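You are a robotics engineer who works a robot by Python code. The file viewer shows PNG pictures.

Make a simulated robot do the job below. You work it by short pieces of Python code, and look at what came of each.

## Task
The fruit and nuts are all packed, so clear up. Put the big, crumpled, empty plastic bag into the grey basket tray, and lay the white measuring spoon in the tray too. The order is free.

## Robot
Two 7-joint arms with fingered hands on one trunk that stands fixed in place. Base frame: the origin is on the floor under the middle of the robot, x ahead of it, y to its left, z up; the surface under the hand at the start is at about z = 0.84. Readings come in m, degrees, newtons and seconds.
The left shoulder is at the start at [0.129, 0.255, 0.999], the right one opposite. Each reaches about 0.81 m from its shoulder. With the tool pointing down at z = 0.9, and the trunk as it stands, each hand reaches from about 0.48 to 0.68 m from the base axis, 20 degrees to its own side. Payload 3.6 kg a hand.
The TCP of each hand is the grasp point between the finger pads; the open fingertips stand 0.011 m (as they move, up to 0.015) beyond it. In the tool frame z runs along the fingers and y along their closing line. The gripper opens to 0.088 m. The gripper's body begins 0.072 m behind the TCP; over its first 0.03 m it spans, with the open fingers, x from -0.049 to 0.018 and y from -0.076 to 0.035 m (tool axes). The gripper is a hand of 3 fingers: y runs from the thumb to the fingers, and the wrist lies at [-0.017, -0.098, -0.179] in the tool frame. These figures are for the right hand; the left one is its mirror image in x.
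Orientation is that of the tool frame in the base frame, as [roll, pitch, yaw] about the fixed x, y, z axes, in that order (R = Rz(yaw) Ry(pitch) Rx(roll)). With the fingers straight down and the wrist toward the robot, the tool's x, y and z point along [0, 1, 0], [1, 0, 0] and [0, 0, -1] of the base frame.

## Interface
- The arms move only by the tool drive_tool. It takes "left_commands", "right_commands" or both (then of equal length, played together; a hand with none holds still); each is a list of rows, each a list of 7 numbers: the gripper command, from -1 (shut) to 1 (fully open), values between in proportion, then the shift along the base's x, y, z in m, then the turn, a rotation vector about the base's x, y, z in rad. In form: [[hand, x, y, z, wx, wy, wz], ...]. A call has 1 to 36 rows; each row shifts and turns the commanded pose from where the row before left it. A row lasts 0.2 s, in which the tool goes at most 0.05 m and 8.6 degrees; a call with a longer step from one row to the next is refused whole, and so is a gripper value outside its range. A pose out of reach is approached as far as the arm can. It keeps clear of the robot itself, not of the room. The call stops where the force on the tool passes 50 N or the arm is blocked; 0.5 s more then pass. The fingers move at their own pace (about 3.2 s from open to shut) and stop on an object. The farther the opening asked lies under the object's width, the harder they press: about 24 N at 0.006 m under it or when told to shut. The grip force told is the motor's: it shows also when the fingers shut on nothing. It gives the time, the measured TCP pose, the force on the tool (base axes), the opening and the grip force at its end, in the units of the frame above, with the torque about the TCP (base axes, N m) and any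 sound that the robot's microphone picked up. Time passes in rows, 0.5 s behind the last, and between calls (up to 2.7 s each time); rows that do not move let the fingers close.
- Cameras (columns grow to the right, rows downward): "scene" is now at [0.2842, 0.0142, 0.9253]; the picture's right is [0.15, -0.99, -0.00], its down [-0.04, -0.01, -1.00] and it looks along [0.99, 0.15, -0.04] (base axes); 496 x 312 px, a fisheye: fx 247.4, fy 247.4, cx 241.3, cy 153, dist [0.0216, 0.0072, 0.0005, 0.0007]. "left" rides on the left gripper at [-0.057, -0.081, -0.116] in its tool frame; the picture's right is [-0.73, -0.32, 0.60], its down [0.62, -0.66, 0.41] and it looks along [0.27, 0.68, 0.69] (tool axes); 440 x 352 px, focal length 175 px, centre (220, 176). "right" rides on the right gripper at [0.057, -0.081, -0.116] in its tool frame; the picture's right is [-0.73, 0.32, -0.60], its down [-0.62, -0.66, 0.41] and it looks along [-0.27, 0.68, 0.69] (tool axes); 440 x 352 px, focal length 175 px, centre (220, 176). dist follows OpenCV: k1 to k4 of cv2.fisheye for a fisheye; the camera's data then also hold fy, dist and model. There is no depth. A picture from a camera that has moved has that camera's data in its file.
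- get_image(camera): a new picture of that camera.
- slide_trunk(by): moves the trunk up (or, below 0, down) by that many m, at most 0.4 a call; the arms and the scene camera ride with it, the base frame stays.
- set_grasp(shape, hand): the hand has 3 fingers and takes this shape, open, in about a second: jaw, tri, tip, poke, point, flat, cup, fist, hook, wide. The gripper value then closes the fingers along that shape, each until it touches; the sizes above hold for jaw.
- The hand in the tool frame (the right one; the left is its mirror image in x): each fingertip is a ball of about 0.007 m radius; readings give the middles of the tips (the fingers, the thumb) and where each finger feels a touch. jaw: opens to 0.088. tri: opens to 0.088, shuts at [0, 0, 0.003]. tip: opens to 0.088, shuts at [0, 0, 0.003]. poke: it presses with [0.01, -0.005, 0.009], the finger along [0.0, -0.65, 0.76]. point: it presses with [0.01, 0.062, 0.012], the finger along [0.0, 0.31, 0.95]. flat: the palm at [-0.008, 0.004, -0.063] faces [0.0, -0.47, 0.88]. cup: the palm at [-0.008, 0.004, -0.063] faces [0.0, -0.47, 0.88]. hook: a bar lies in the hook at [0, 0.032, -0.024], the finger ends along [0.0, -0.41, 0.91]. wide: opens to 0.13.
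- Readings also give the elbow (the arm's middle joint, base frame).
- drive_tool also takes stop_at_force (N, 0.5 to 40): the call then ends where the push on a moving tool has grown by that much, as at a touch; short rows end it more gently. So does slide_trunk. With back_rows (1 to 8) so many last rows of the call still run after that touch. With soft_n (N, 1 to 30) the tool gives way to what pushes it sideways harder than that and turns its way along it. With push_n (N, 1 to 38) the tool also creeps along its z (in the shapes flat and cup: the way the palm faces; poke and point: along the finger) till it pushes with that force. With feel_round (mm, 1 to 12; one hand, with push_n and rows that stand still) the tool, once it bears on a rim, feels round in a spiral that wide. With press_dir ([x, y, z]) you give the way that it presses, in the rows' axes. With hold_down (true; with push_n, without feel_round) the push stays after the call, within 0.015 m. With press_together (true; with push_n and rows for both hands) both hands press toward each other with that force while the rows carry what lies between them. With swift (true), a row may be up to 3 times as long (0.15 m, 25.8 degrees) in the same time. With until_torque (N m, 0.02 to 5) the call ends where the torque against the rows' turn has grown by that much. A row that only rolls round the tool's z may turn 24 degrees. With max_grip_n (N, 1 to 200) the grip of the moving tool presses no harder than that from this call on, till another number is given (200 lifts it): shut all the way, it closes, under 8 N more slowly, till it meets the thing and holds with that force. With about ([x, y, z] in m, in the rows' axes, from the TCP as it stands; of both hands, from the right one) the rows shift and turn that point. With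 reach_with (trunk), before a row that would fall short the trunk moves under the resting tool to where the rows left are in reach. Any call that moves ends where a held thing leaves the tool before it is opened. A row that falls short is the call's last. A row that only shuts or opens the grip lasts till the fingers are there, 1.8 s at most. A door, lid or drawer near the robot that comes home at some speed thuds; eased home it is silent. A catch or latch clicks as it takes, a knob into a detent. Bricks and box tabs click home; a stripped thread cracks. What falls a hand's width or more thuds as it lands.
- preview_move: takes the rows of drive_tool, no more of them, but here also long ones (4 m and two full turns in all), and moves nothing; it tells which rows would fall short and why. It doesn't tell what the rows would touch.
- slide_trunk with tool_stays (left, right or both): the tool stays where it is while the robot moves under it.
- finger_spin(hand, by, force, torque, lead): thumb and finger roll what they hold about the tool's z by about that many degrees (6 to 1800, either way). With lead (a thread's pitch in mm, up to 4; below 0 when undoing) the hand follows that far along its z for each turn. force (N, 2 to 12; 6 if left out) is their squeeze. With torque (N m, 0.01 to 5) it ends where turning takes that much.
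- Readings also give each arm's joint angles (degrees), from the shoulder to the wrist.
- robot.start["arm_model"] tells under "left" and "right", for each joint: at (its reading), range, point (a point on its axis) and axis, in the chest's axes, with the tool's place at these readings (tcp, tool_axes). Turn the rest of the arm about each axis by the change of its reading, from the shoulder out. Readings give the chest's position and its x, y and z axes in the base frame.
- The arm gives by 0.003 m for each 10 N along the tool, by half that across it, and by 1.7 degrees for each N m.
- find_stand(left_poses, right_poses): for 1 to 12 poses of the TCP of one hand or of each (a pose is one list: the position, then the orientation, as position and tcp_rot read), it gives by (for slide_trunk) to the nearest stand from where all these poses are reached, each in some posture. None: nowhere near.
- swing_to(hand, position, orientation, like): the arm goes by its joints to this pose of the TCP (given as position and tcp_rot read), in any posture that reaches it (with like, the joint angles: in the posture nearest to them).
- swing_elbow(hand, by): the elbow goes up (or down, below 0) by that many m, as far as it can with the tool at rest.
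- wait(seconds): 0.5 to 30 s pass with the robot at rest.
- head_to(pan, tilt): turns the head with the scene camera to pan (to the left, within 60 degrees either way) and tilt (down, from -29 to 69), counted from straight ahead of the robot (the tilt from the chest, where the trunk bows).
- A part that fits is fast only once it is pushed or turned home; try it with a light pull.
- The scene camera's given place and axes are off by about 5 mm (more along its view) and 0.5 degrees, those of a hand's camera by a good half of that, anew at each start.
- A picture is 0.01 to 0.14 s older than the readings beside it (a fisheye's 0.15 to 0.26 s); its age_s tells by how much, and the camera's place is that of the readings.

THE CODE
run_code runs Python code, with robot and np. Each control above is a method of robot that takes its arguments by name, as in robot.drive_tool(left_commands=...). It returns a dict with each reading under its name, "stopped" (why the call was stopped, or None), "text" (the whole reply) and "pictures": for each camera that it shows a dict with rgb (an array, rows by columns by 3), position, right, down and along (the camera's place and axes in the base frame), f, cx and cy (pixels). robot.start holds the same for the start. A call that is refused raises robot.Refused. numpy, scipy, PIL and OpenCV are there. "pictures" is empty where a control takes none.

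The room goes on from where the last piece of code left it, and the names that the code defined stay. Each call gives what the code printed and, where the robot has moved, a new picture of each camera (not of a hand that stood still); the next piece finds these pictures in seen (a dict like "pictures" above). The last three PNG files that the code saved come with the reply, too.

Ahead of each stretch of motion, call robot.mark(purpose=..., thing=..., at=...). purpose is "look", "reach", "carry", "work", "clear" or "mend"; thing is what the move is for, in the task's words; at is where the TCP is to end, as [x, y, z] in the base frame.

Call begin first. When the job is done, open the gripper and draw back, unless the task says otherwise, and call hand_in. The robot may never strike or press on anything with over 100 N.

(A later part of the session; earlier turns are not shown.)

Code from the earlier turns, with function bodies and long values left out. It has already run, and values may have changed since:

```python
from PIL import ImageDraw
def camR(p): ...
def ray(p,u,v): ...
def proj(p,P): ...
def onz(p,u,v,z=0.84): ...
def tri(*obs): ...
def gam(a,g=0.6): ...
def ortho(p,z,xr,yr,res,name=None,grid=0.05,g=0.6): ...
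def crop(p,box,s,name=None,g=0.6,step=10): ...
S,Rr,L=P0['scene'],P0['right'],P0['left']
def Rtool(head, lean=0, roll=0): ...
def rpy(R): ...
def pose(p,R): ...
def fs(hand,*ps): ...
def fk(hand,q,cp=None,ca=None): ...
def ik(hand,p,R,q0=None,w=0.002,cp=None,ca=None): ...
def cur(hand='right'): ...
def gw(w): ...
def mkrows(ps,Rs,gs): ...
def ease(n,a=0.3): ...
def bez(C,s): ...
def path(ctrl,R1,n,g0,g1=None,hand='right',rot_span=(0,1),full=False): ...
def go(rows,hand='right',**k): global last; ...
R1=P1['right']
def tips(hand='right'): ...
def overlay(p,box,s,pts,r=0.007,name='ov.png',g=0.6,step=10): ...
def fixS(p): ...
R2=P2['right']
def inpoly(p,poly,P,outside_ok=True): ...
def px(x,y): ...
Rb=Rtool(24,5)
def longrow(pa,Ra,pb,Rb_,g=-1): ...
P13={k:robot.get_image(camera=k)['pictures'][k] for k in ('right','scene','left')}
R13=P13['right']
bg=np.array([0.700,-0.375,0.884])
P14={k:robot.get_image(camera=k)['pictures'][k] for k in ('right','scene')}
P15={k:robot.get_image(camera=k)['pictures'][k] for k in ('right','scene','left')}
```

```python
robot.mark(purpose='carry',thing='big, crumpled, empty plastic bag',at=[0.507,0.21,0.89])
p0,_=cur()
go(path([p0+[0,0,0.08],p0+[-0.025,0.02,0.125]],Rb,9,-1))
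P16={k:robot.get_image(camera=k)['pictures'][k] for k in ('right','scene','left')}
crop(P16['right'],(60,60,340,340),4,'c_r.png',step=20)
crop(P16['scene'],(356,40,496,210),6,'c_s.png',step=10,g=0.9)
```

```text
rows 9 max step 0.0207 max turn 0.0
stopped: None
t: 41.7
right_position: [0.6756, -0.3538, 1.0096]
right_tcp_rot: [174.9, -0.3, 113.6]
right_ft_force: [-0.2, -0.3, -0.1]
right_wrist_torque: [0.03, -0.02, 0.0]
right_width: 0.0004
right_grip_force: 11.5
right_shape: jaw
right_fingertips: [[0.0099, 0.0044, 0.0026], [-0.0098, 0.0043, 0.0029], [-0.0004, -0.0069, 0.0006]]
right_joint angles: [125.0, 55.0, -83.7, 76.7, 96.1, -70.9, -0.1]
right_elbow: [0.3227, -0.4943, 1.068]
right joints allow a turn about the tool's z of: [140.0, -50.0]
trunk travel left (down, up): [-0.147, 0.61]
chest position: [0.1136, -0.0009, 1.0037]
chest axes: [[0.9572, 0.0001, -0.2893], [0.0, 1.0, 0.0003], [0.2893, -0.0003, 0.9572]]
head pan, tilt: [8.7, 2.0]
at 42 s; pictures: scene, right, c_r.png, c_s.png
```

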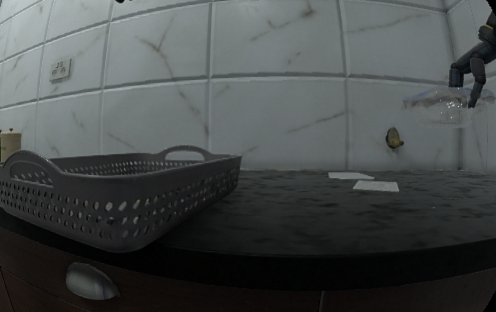

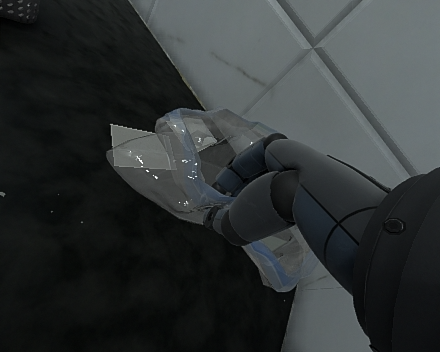

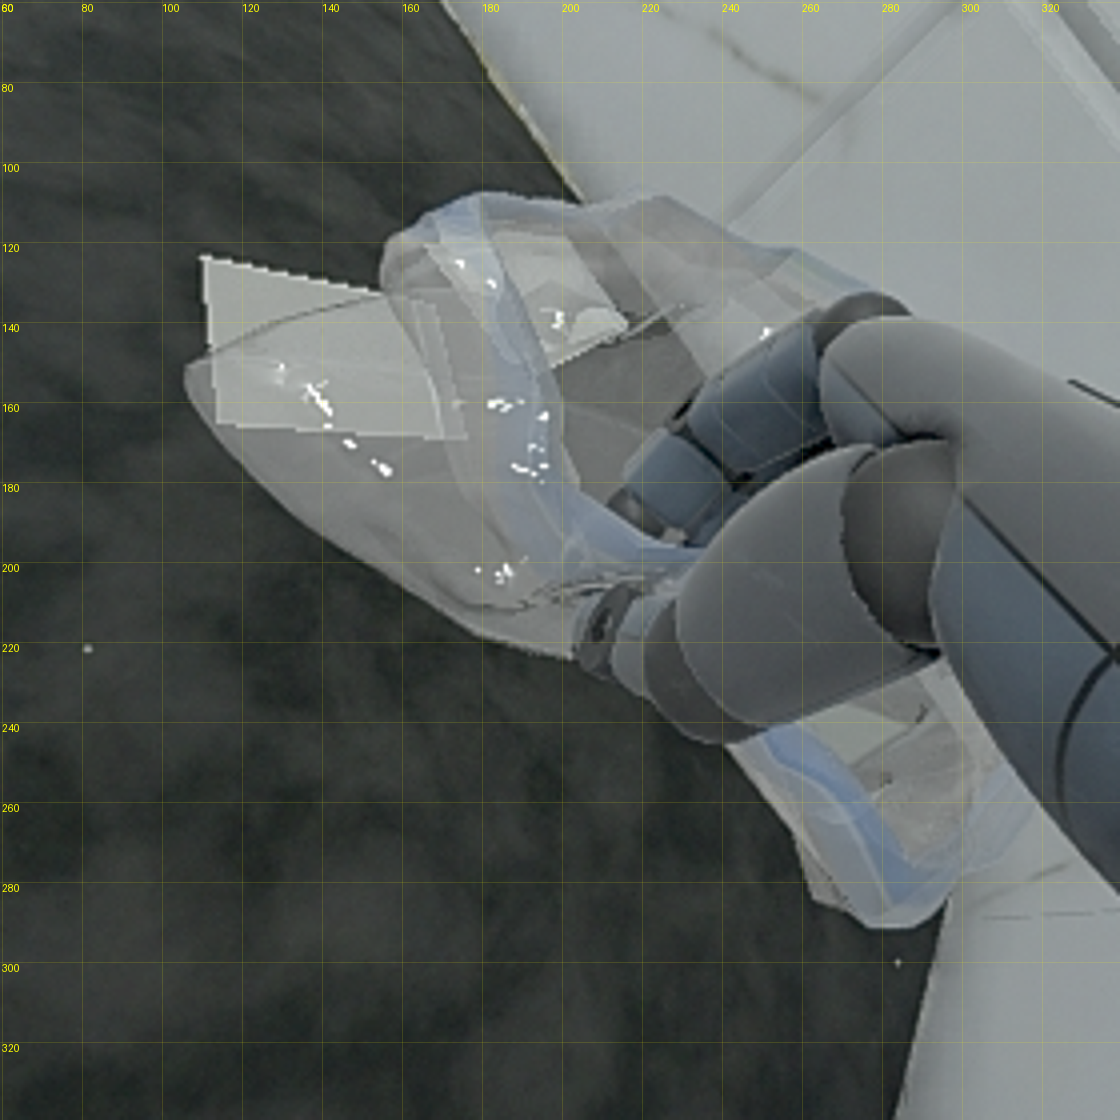

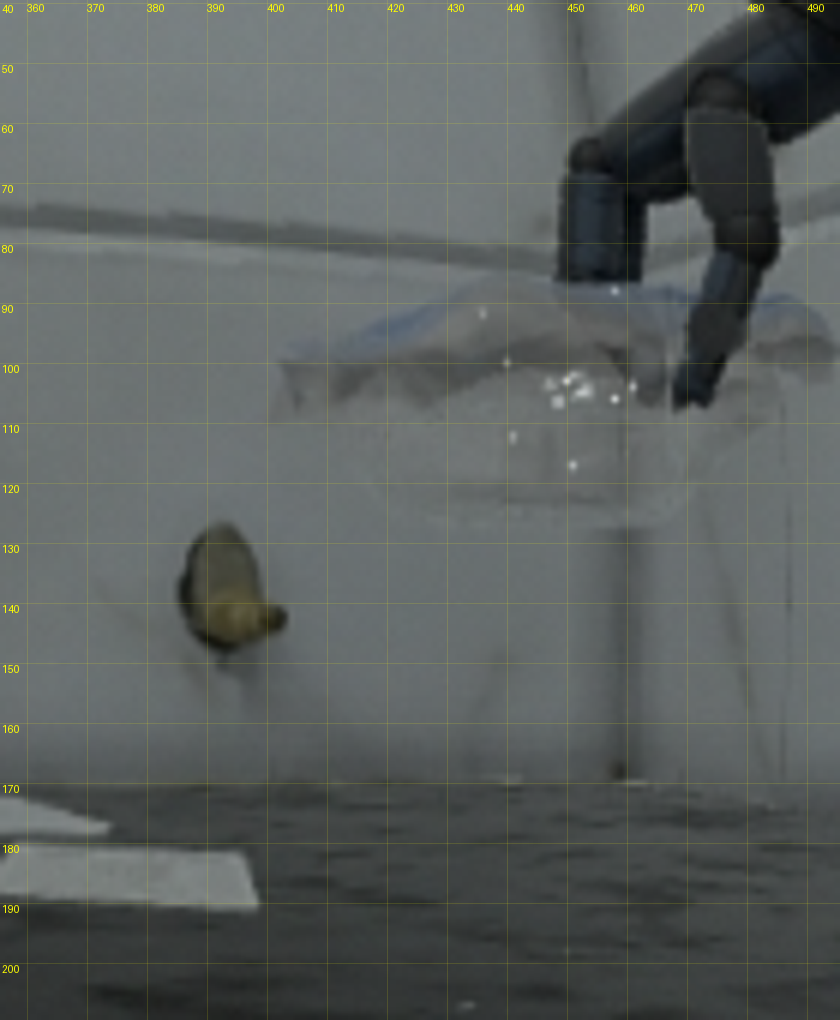

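```python
R16=P16['right'];S16=fixS(P16['scene']);p0,_=cur()
for z in (0.96,0.97): 
    t_=onz(R16,105.5,153,z); d_=t_-p0; print(t_,np.hypot(*d_[:2]),np.degrees(np.arctan2(d_[1],d_[0])))
d_=np.array([0.647,-0.2817])-bg[:2];print('was',np.hypot(*d_),np.degrees(np.arctan2(d_[1],d_[0])))
c_,e=tri((R16,286,283),(S16,487,90));d_=c_-p0;print(c_,e,np.hypot(*d_[:2]),np.degrees(np.arctan2(d_[1],d_[0])))
d_=np.array([0.7211,-0.4254])-bg[:2];print('was',np.hypot(*d_),np.degrees(np.arctan2(d_[1],d_[0])))
q=np.array([0.511,0.188,0.889]);Rq=Rtool(38,7)
rows,ps,Rs=path([p0+[-0.04,0.08,0.01],[0.54,0.05,1.02],[q[0],q[1],1.02],[q[0],q[1],0.975]],Rq,22,-1,full=True)
print(ps.round(3)[8:])
print(robot.preview_move(right_commands=rows+[[-1,0,0,-0.086,0,0,0]])['text'])
```

```text
[ 0.64703939 -0.2501893   0.96      ] 0.10747504635488778 105.41103549203318
[ 0.64222233 -0.25569594  0.97      ] 0.10362661149582963 108.78970219605293
was 0.10730279586292238 119.59917508586797
[ 0.6681 -0.4161  1.0369] [0.0035, 0.0035] 0.06274982071687538 -96.86453130253935
was 0.05463853951195988 -67.28333810700222
rows 22 max step 0.0376 max turn 0.9
[[ 0.615 -0.187  1.017]
 [ 0.604 -0.152  1.017]
 [ 0.593 -0.116  1.017]
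 [ 0.582 -0.08   1.017]
 [ 0.572 -0.043  1.017]
 [ 0.562 -0.007  1.016]
 [ 0.552  0.029  1.015]
 [ 0.542  0.065  1.013]
 [ 0.532  0.101  1.01 ]
 [ 0.525  0.131  1.006]
 [ 0.519  0.155  1.001]
 [ 0.514  0.174  0.994]
 [ 0.512  0.184  0.986]
 [ 0.511  0.188  0.978]
 [ 0.511  0.188  0.975]]
every row is in reach
right fingertips at the last pose, as now bent (base frame): [[0.508, 0.198, 0.886], [0.521, 0.182, 0.886], [0.506, 0.183, 0.887]]
at 42 s; pictures: scene
```

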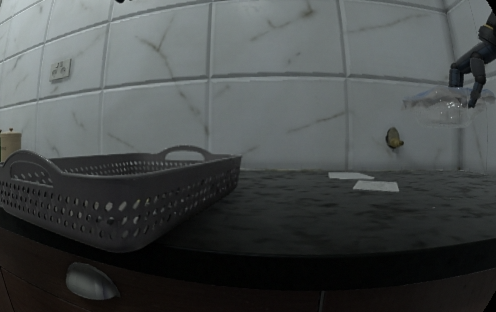

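```python
q=np.array([0.511,0.188,0.889]);Rq=Rtool(40,7)
rows=path([p0+[-0.04,0.08,0.01],[0.54,0.05,1.02],[q[0],q[1],1.025],[q[0],q[1],0.98]],Rq,22,-1)
robot.mark(purpose='carry',thing='big, crumpled, empty plastic bag',at=q.tolist())
go(rows)
P17={k:robot.get_image(camera=k)['pictures'][k] for k in ('right','scene','left')}
crop(P17['right'],(60,40,380,352),3,'c_r.png',step=20)
crop(P17['scene'],(0,0,300,280),4,'c_s.png',step=20,g=0.8)
crop(P17['left'],(180,70,440,352),4,'c_l.png',step=20,g=0.9)
```

```text
rows 22 max step 0.0376 max turn 1.1
stopped: None
t: 46.6
right_position: [0.5113, 0.1894, 0.9799]
right_tcp_rot: [172.9, 0.4, 129.9]
right_ft_force: [-0.3, -0.2, 0.5]
right_wrist_torque: [-0.01, 0.01, 0.0]
right_width: 0.0
right_grip_force: 11.8
right_shape: jaw
right_fingertips: [[0.0099, 0.0044, 0.0026], [-0.0098, 0.0043, 0.0029], [0.0, -0.0071, 0.0027]]
right_joint angles: [131.0, -6.7, -87.7, 84.1, 77.2, -66.1, 59.2]
right_elbow: [0.4079, -0.1887, 1.1288]
right joints allow a turn about the tool's z of: [50.0, -90.0]
trunk travel left (down, up): [-0.147, 0.61]
chest position: [0.1133, 0.0003, 1.0039]
chest axes: [[0.9575, -0.0003, -0.2884], [0.0, 1.0, -0.0012], [0.2884, 0.0011, 0.9575]]
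head pan, tilt: [8.7, 2.0]
at 47 s; pictures: scene, right, c_r.png, c_s.png, c_l.png
```

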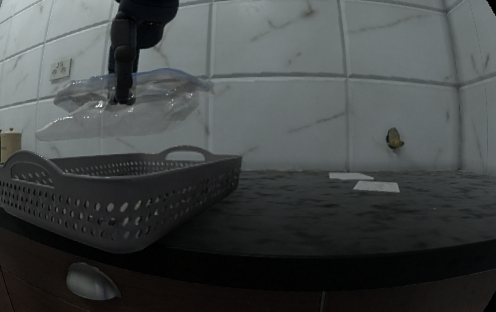

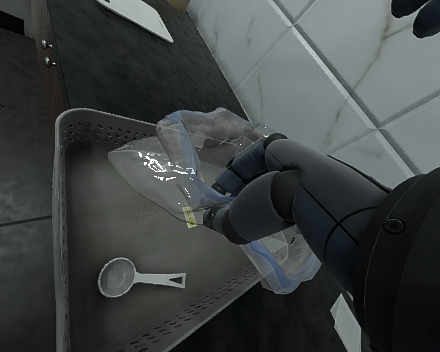

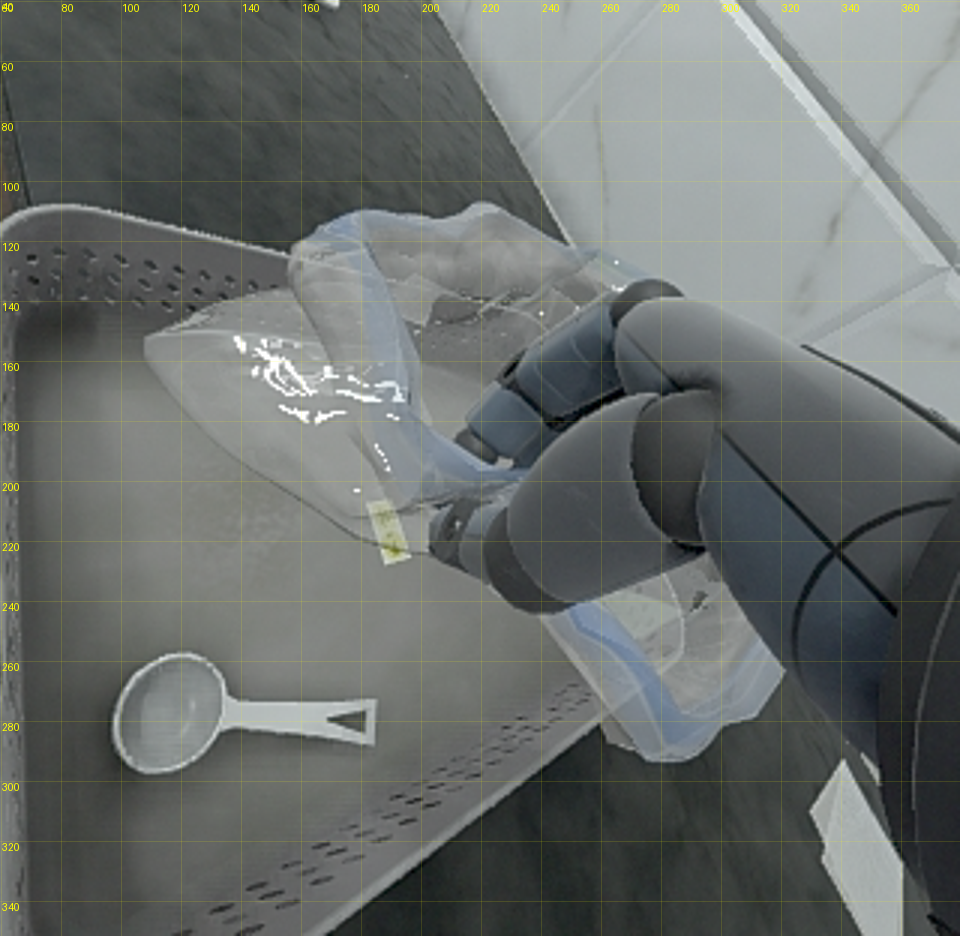

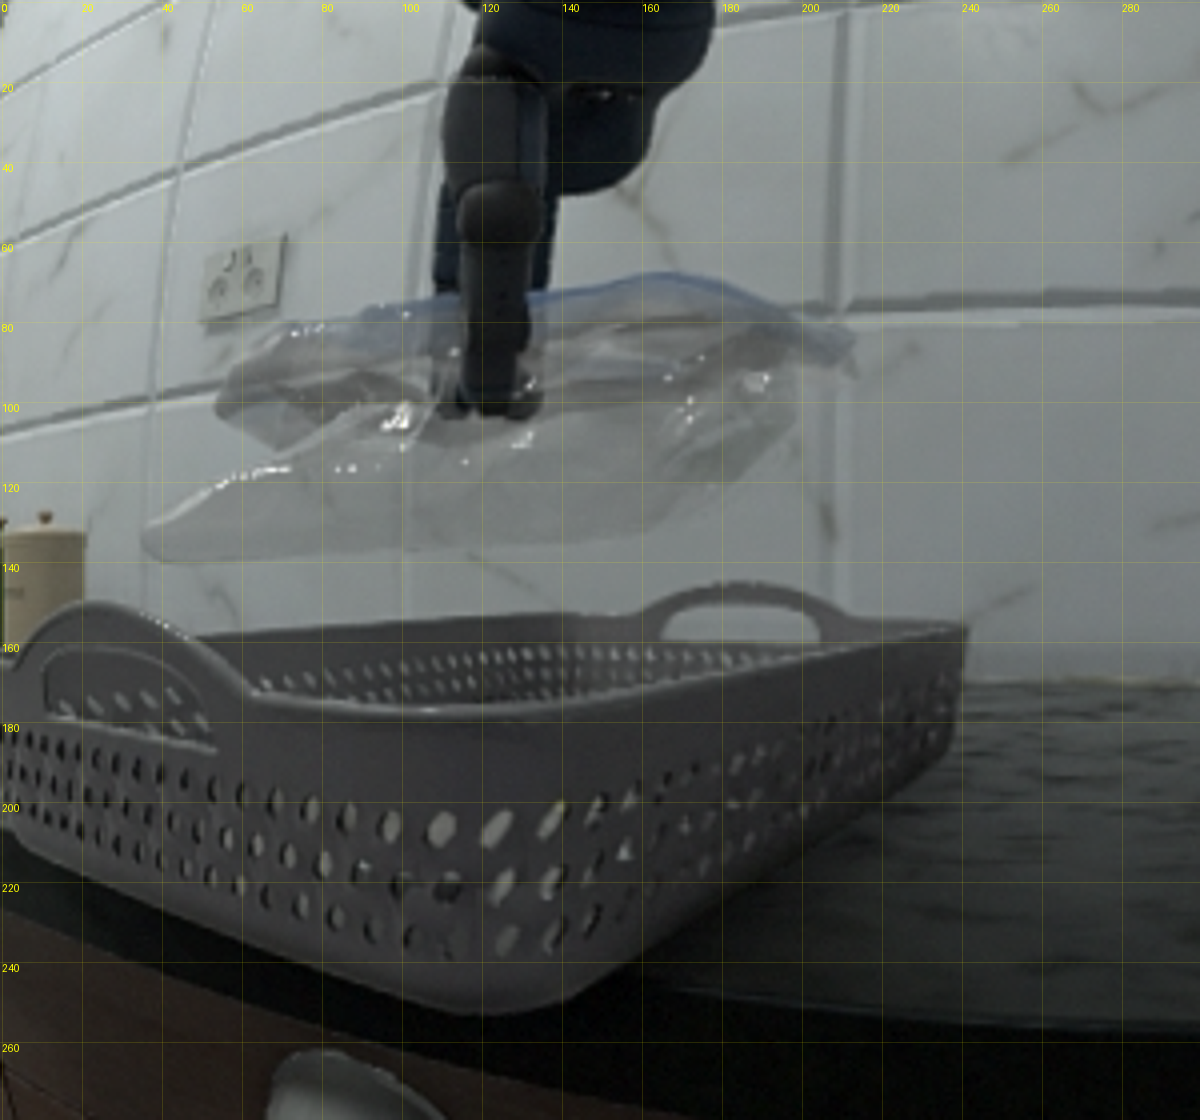

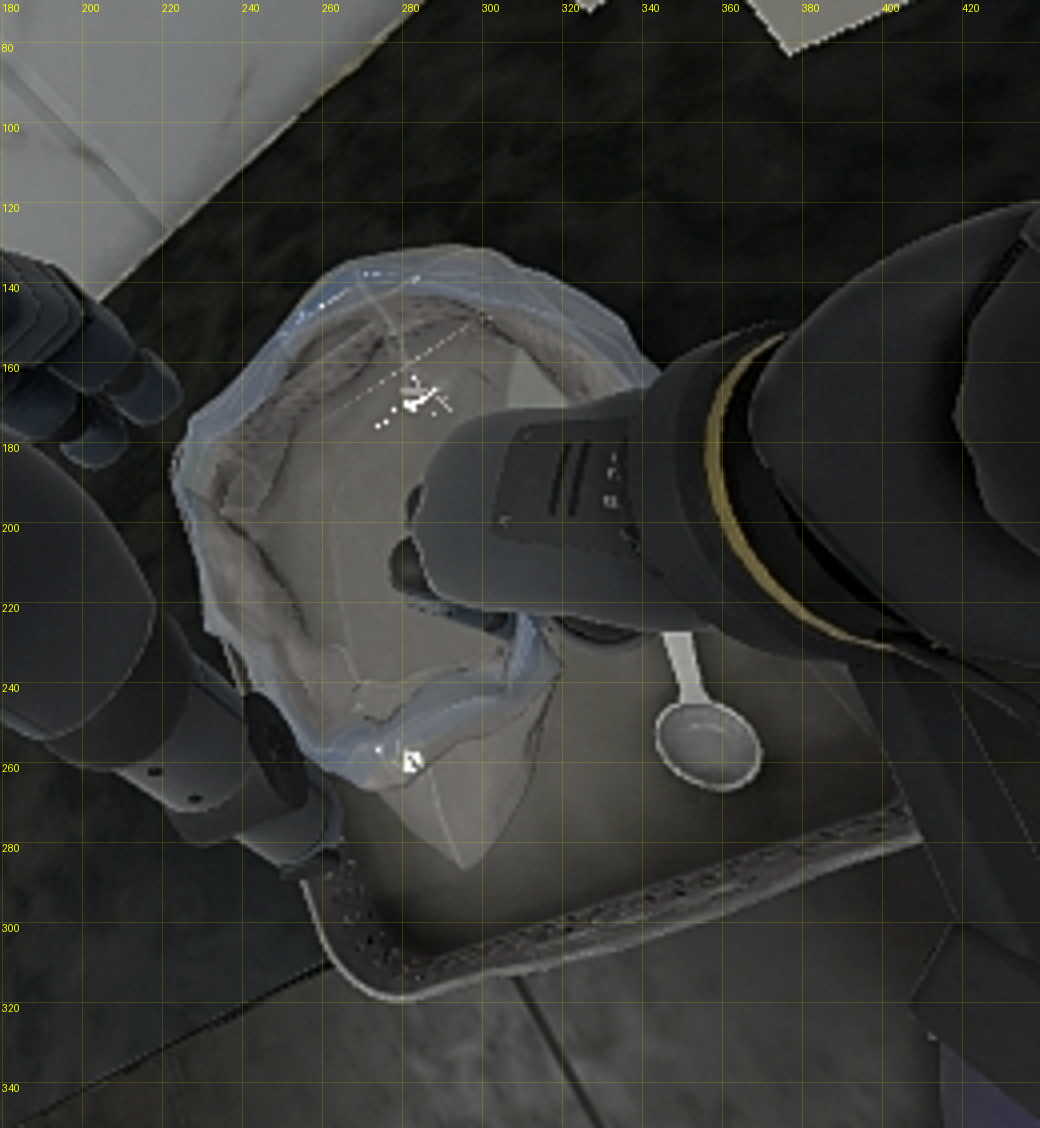

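```python
R17,L17,S17=P17['right'],P17['left'],P17['scene']
print('tip',tri((R17,107.5,155),(L17,295.5,287)),tri((R17,107.5,155),(L17,295.5,287),(S17,35,135)))
print('left rim',tri((R17,221,107),(L17,231,225)))
print('far right',tri((R17,320,263),(S17,213,84)))
def trayline(im,xr,yr,res):
    d=ImageDraw.Draw(im);C=[(0.407,0.113),(0.722,0.082),(0.748,0.326),(0.432,0.353),(0.407,0.113)]
    d.line([((yr[1]-y)/res,(xr[1]-x)/res) for x,y in C],fill=(255,0,0));return im
xr,yr=(0.35,0.85),(0,0.45)
trayline(ortho(L17,0.99,xr,yr,0.0005,g=0.8),xr,yr,0.0005).save('o_l.png')
trayline(ortho(P13['left'],0.903,xr,yr,0.0005,g=0.8),xr,yr,0.0005).save('o_l2.png')
trayline(ortho(R17,0.998,xr,yr,0.0005,g=0.8),xr,yr,0.0005).save('o_r.png')
```

```text
tip (array([0.4563, 0.2765, 0.9321]), [0.0, 0.0]) (array([0.4566, 0.273 , 0.9376]), [0.0021, 0.0021, 0.0035])
left rim (array([0.5744, 0.3083, 0.9967]), [0.0009, 0.0009])
far right (array([0.5953, 0.1025, 1.0032]), [0.0025, 0.0025])
at 47 s; pictures: o_l.png, o_l2.png, o_r.png
```

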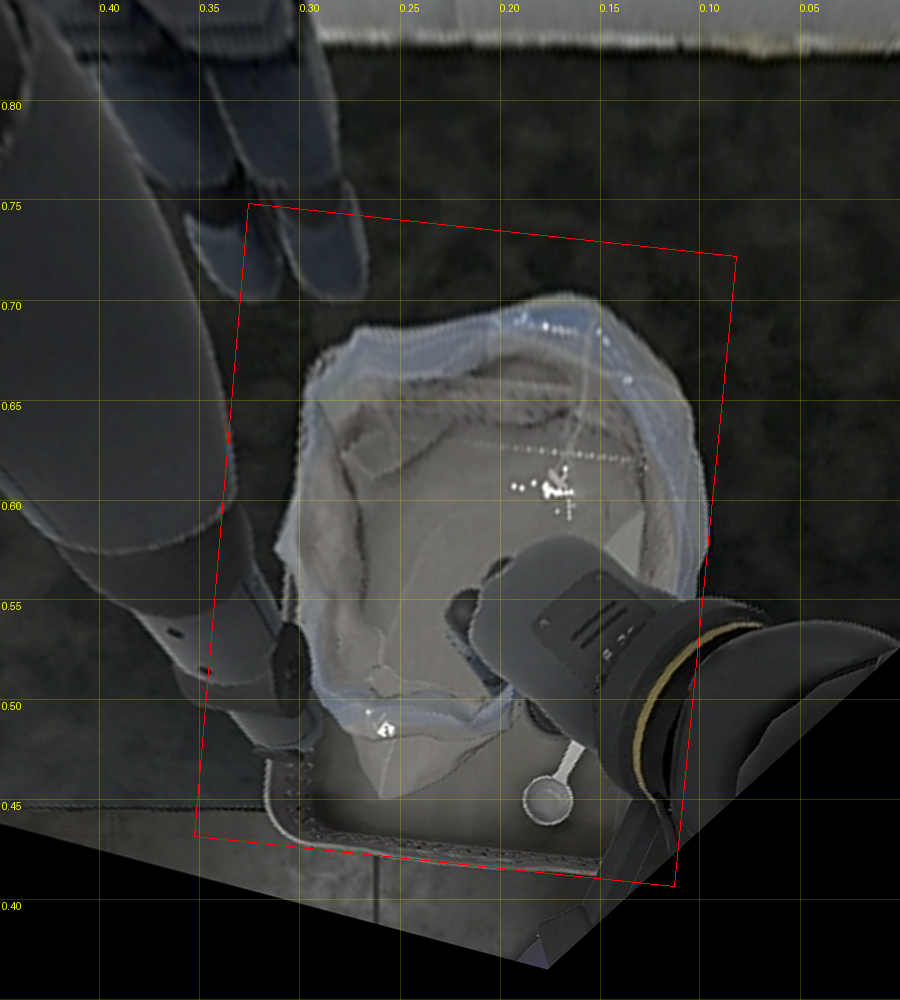

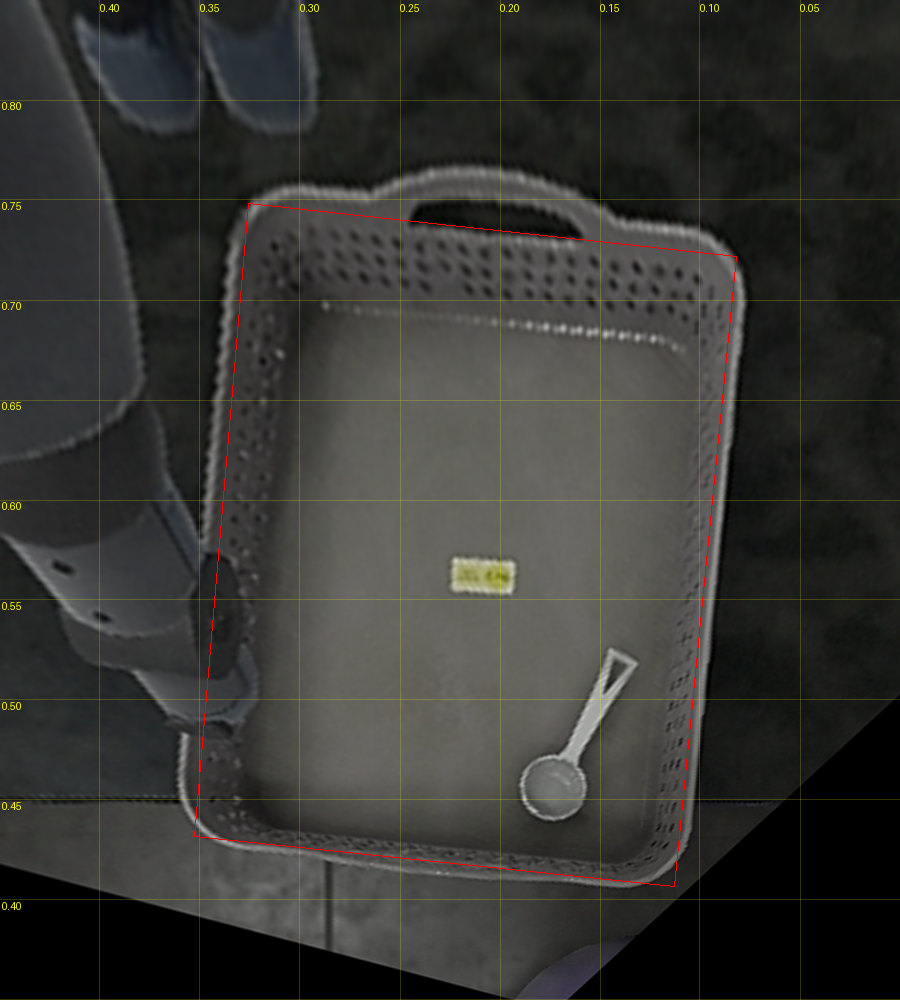

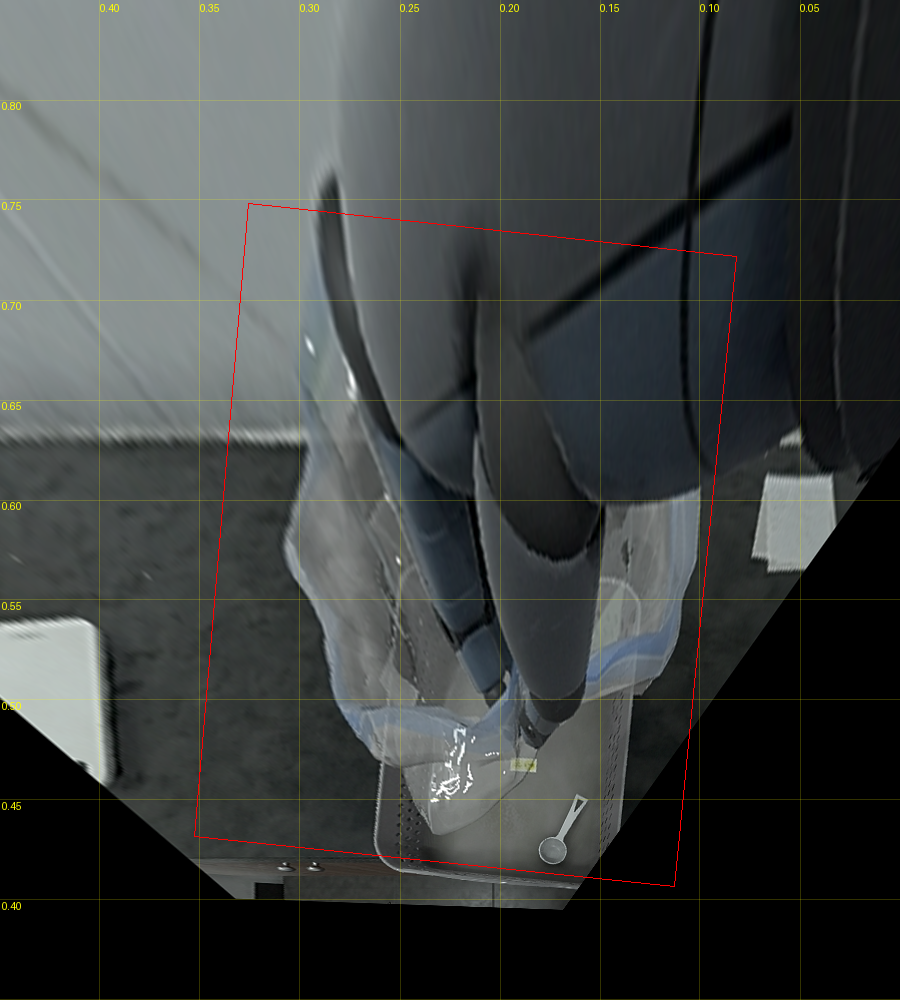

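```python
q=np.array([0.516,0.205,0.888])
rows=path([[q[0],q[1],0.96],[q[0],q[1],0.94],q],Rq,10,-1)
robot.mark(purpose='carry',thing='big, crumpled, empty plastic bag',at=q.tolist())
go(rows)
P18={k:robot.get_image(camera=k)['pictures'][k] for k in ('right','scene','left')}
crop(P18['right'],(40,40,380,352),3,'c_r.png',step=20)
crop(P18['scene'],(0,80,300,280),4,'c_s.png',step=20,g=0.8)
trayline(ortho(P18['left'],0.903,xr,yr,0.0005,g=0.8),xr,yr,0.0005).save('o_l.png')
```

```text
rows 10 max step 0.0136 max turn 0.1
stopped: None
t: 49.7
right_position: [0.5155, 0.2016, 0.8871]
right_tcp_rot: [173.0, 0.0, 130.3]
right_ft_force: [-0.5, 0.2, -0.2]
right_wrist_torque: [0.02, 0.03, 0.0]
right_width: 0.0
right_grip_force: 11.8
right_shape: jaw
right_fingertips: [[0.0099, 0.0044, 0.0026], [-0.0098, 0.0043, 0.0029], [0.0, -0.0071, 0.0027]]
right_joint angles: [120.4, -8.8, -93.4, 86.4, 64.4, -62.2, 65.6]
right_elbow: [0.4257, -0.1775, 1.0718]
right joints allow a turn about the tool's z of: [40.0, -90.0]
trunk travel left (down, up): [-0.147, 0.61]
chest position: [0.1134, 0.0003, 1.0037]
chest axes: [[0.9574, -0.0003, -0.2886], [0.0, 1.0, -0.0012], [0.2886, 0.0011, 0.9574]]
head pan, tilt: [8.7, 2.0]
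at 50 s; pictures: scene, right, c_r.png, c_s.png, o_l.png
```

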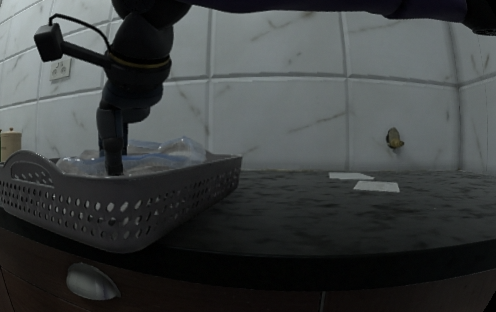

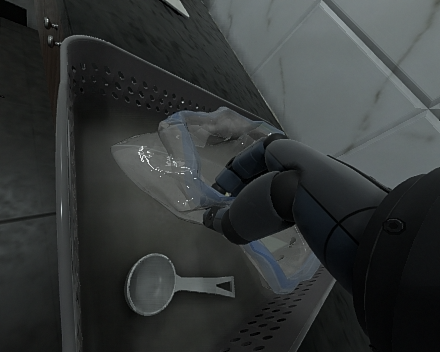

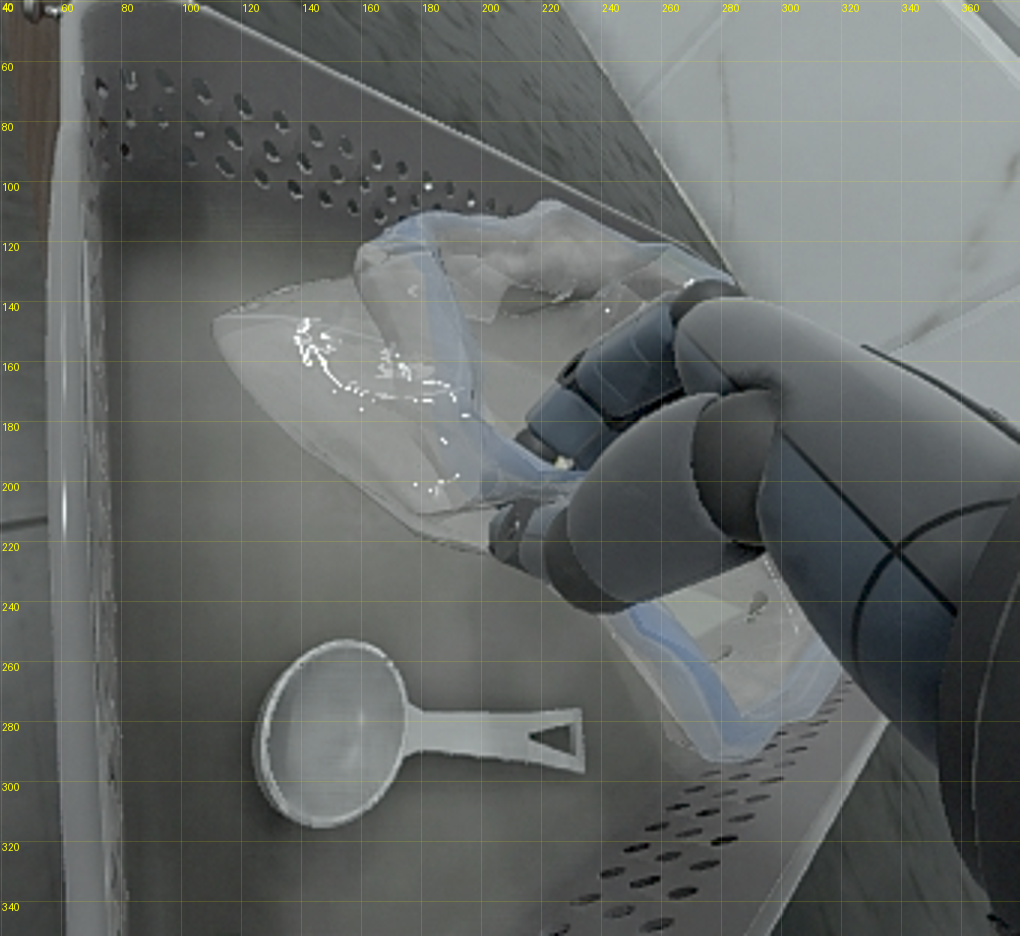

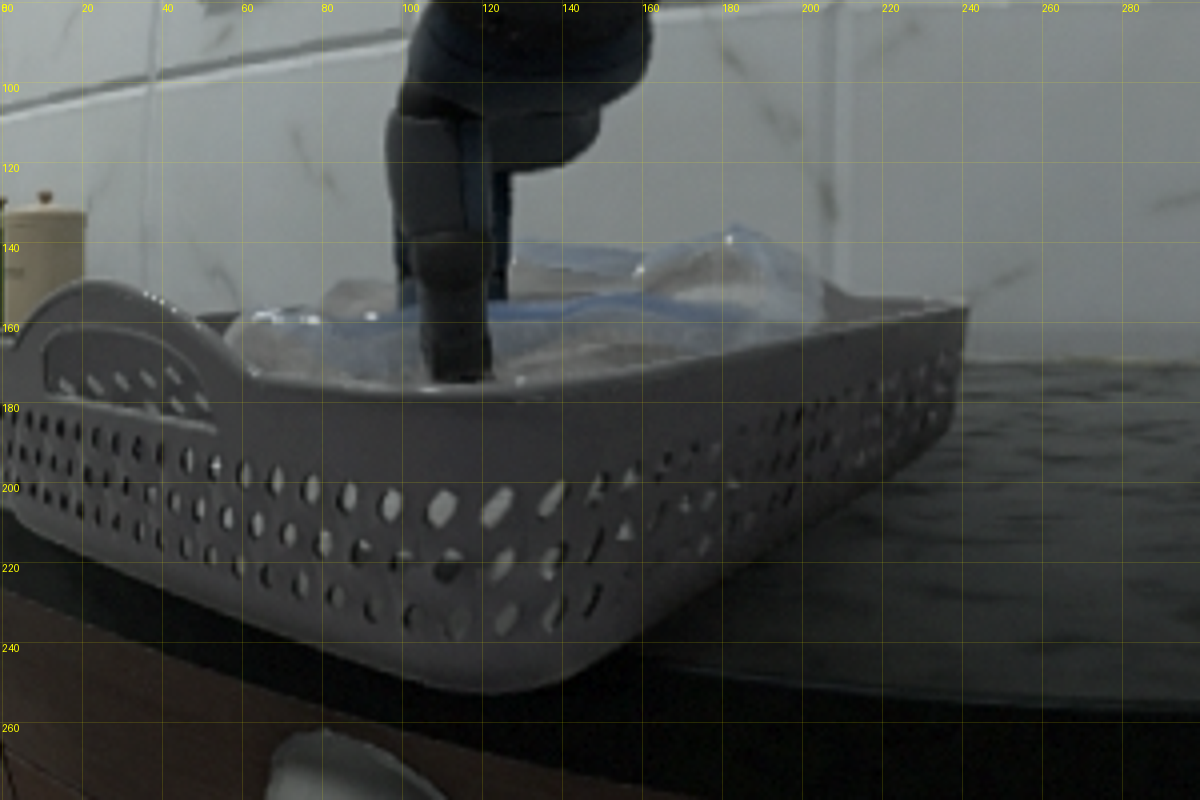

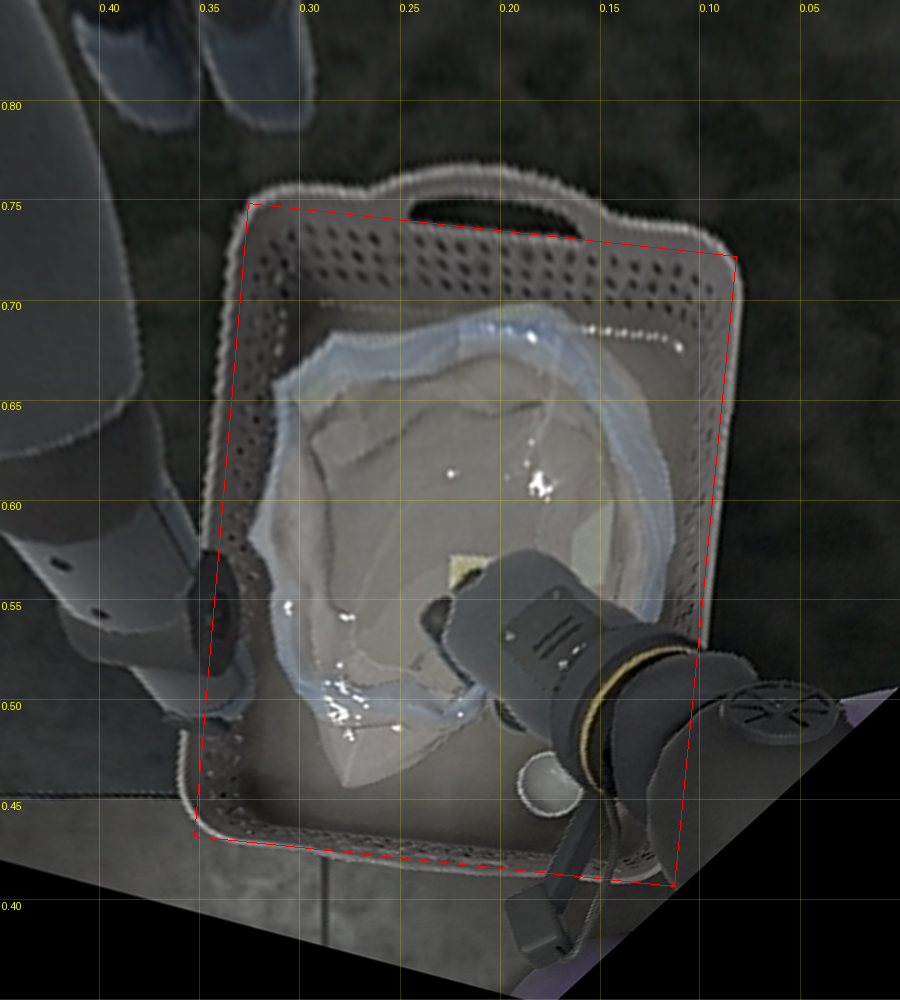

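```python
robot.mark(purpose='clear',thing='big, crumpled, empty plastic bag',at=[0.516,0.202,0.887])
go([[gw(0.062),0,0,0,0,0,0]]*2)
P19={k:robot.get_image(camera=k)['pictures'][k] for k in ('right','scene','left')}
crop(P19['right'],(40,40,380,352),3,'c_r.png',step=20)
trayline(ortho(P19['left'],0.903,xr,yr,0.0005,g=0.8),xr,yr,0.0005).save('o_l.png')
```

```text
stopped: None
t: 50.8
right_position: [0.5155, 0.2016, 0.8872]
right_tcp_rot: [173.0, 0.0, 130.3]
right_ft_force: [-0.5, 0.4, 0.4]
right_mean force: [0.32, 0.24, -0.08]
right_wrist_torque: [0.01, -0.03, -0.01]
right_width: 0.0613
right_grip_force: 0.0
right_shape: jaw
right_fingertips: [[0.0102, 0.038, 0.0024], [-0.0103, 0.0378, 0.0036], [0.0008, -0.0394, 0.0035]]
right_joint angles: [120.4, -8.9, -93.4, 86.4, 64.4, -62.2, 65.6]
right_elbow: [0.4257, -0.1775, 1.0718]
right joints allow a turn about the tool's z of: [40.0, -90.0]
trunk travel left (down, up): [-0.147, 0.61]
chest position: [0.1134, 0.0003, 1.0037]
chest axes: [[0.9574, -0.0003, -0.2886], [0.0, 1.0, -0.0012], [0.2886, 0.0011, 0.9574]]
head pan, tilt: [8.7, 2.0]
at 51 s; pictures: scene, right, c_r.png, o_l.png
```

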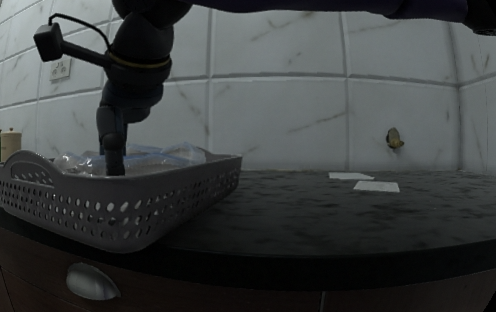

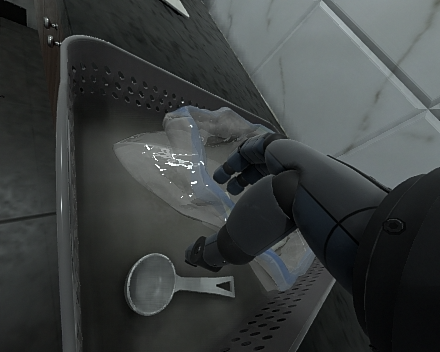

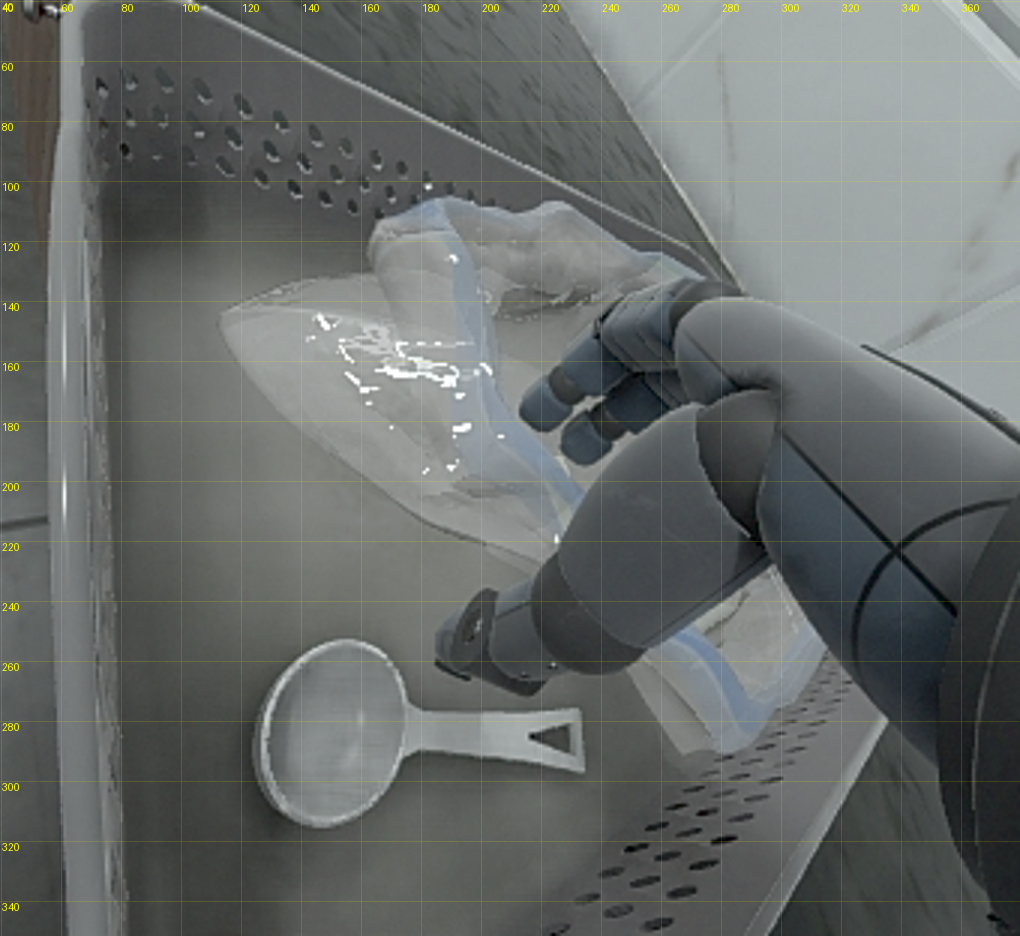

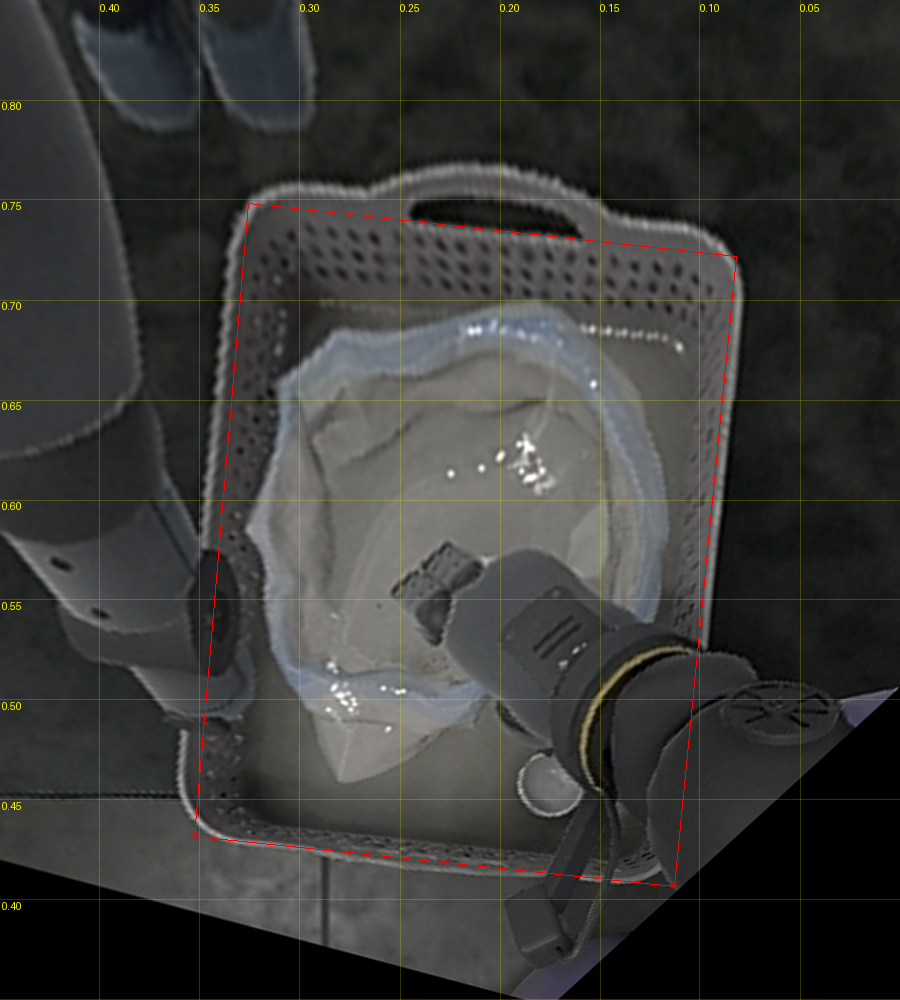

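```python
p0,_=cur();e=np.array([0.51,-0.08,1.04])
rows,ps,Rs=path([p0+[0.003,0.003,0.09],p0+[0,0,0.15],e],Rtool(25,5),13,gw(0.066),1,rot_span=(0.25,1),full=True)
print(ps.round(3))
robot.mark(purpose='clear',thing='big, crumpled, empty plastic bag',at=e.tolist())
go(rows)
P20={k:robot.get_image(camera=k)['pictures'][k] for k in ('right','scene','left')}
ortho(P20['left'],0.84,(0.3,0.95),(-0.4,0.6),0.0008,'o_l.png')
crop(P20['left'],(200,110,440,352),4,'c_l.png',step=40,g=0.8)
crop(P20['scene'],(0,80,496,280),3,'c_s.png',step=40,g=0.8)
```

```text
rows 13 max step 0.0411 max turn 2.3
[[ 0.516  0.202  0.887]
 [ 0.516  0.202  0.892]
 [ 0.516  0.202  0.908]
 [ 0.517  0.201  0.935]
 [ 0.517  0.191  0.97 ]
 [ 0.516  0.163  1.   ]
 [ 0.515  0.126  1.017]
 [ 0.514  0.086  1.027]
 [ 0.513  0.045  1.033]
 [ 0.512  0.004  1.037]
 [ 0.511 -0.033  1.039]
 [ 0.51  -0.059  1.04 ]
 [ 0.51  -0.075  1.04 ]
 [ 0.51  -0.08   1.04 ]]
stopped: None
t: 54.6
right_position: [0.51, -0.0786, 1.0407]
right_tcp_rot: [175.0, 0.0, 115.2]
right_ft_force: [-0.1, -1.2, 0.5]
right_wrist_torque: [-0.01, -0.01, 0.02]
right_width: 0.0858
right_grip_force: 0.1
right_shape: jaw
right_fingertips: [[0.0097, 0.0506, 0.0035], [-0.01, 0.0515, 0.0042], [-0.0003, -0.052, 0.0012]]
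right_joint angles: [137.9, 36.7, -83.3, 115.5, 88.4, -78.2, 58.8]
right_elbow: [0.3536, -0.4172, 1.144]
right joints allow a turn about the tool's z of: [160.0, -160.0]
trunk travel left (down, up): [-0.147, 0.61]
chest position: [0.1142, 0.0003, 1.0042]
chest axes: [[0.9576, -0.0001, -0.288], [0.0, 1.0, -0.0003], [0.288, 0.0003, 0.9576]]
head pan, tilt: [8.7, 2.0]
at 55 s; pictures: scene, right, o_l.png, c_l.png, c_s.png
```

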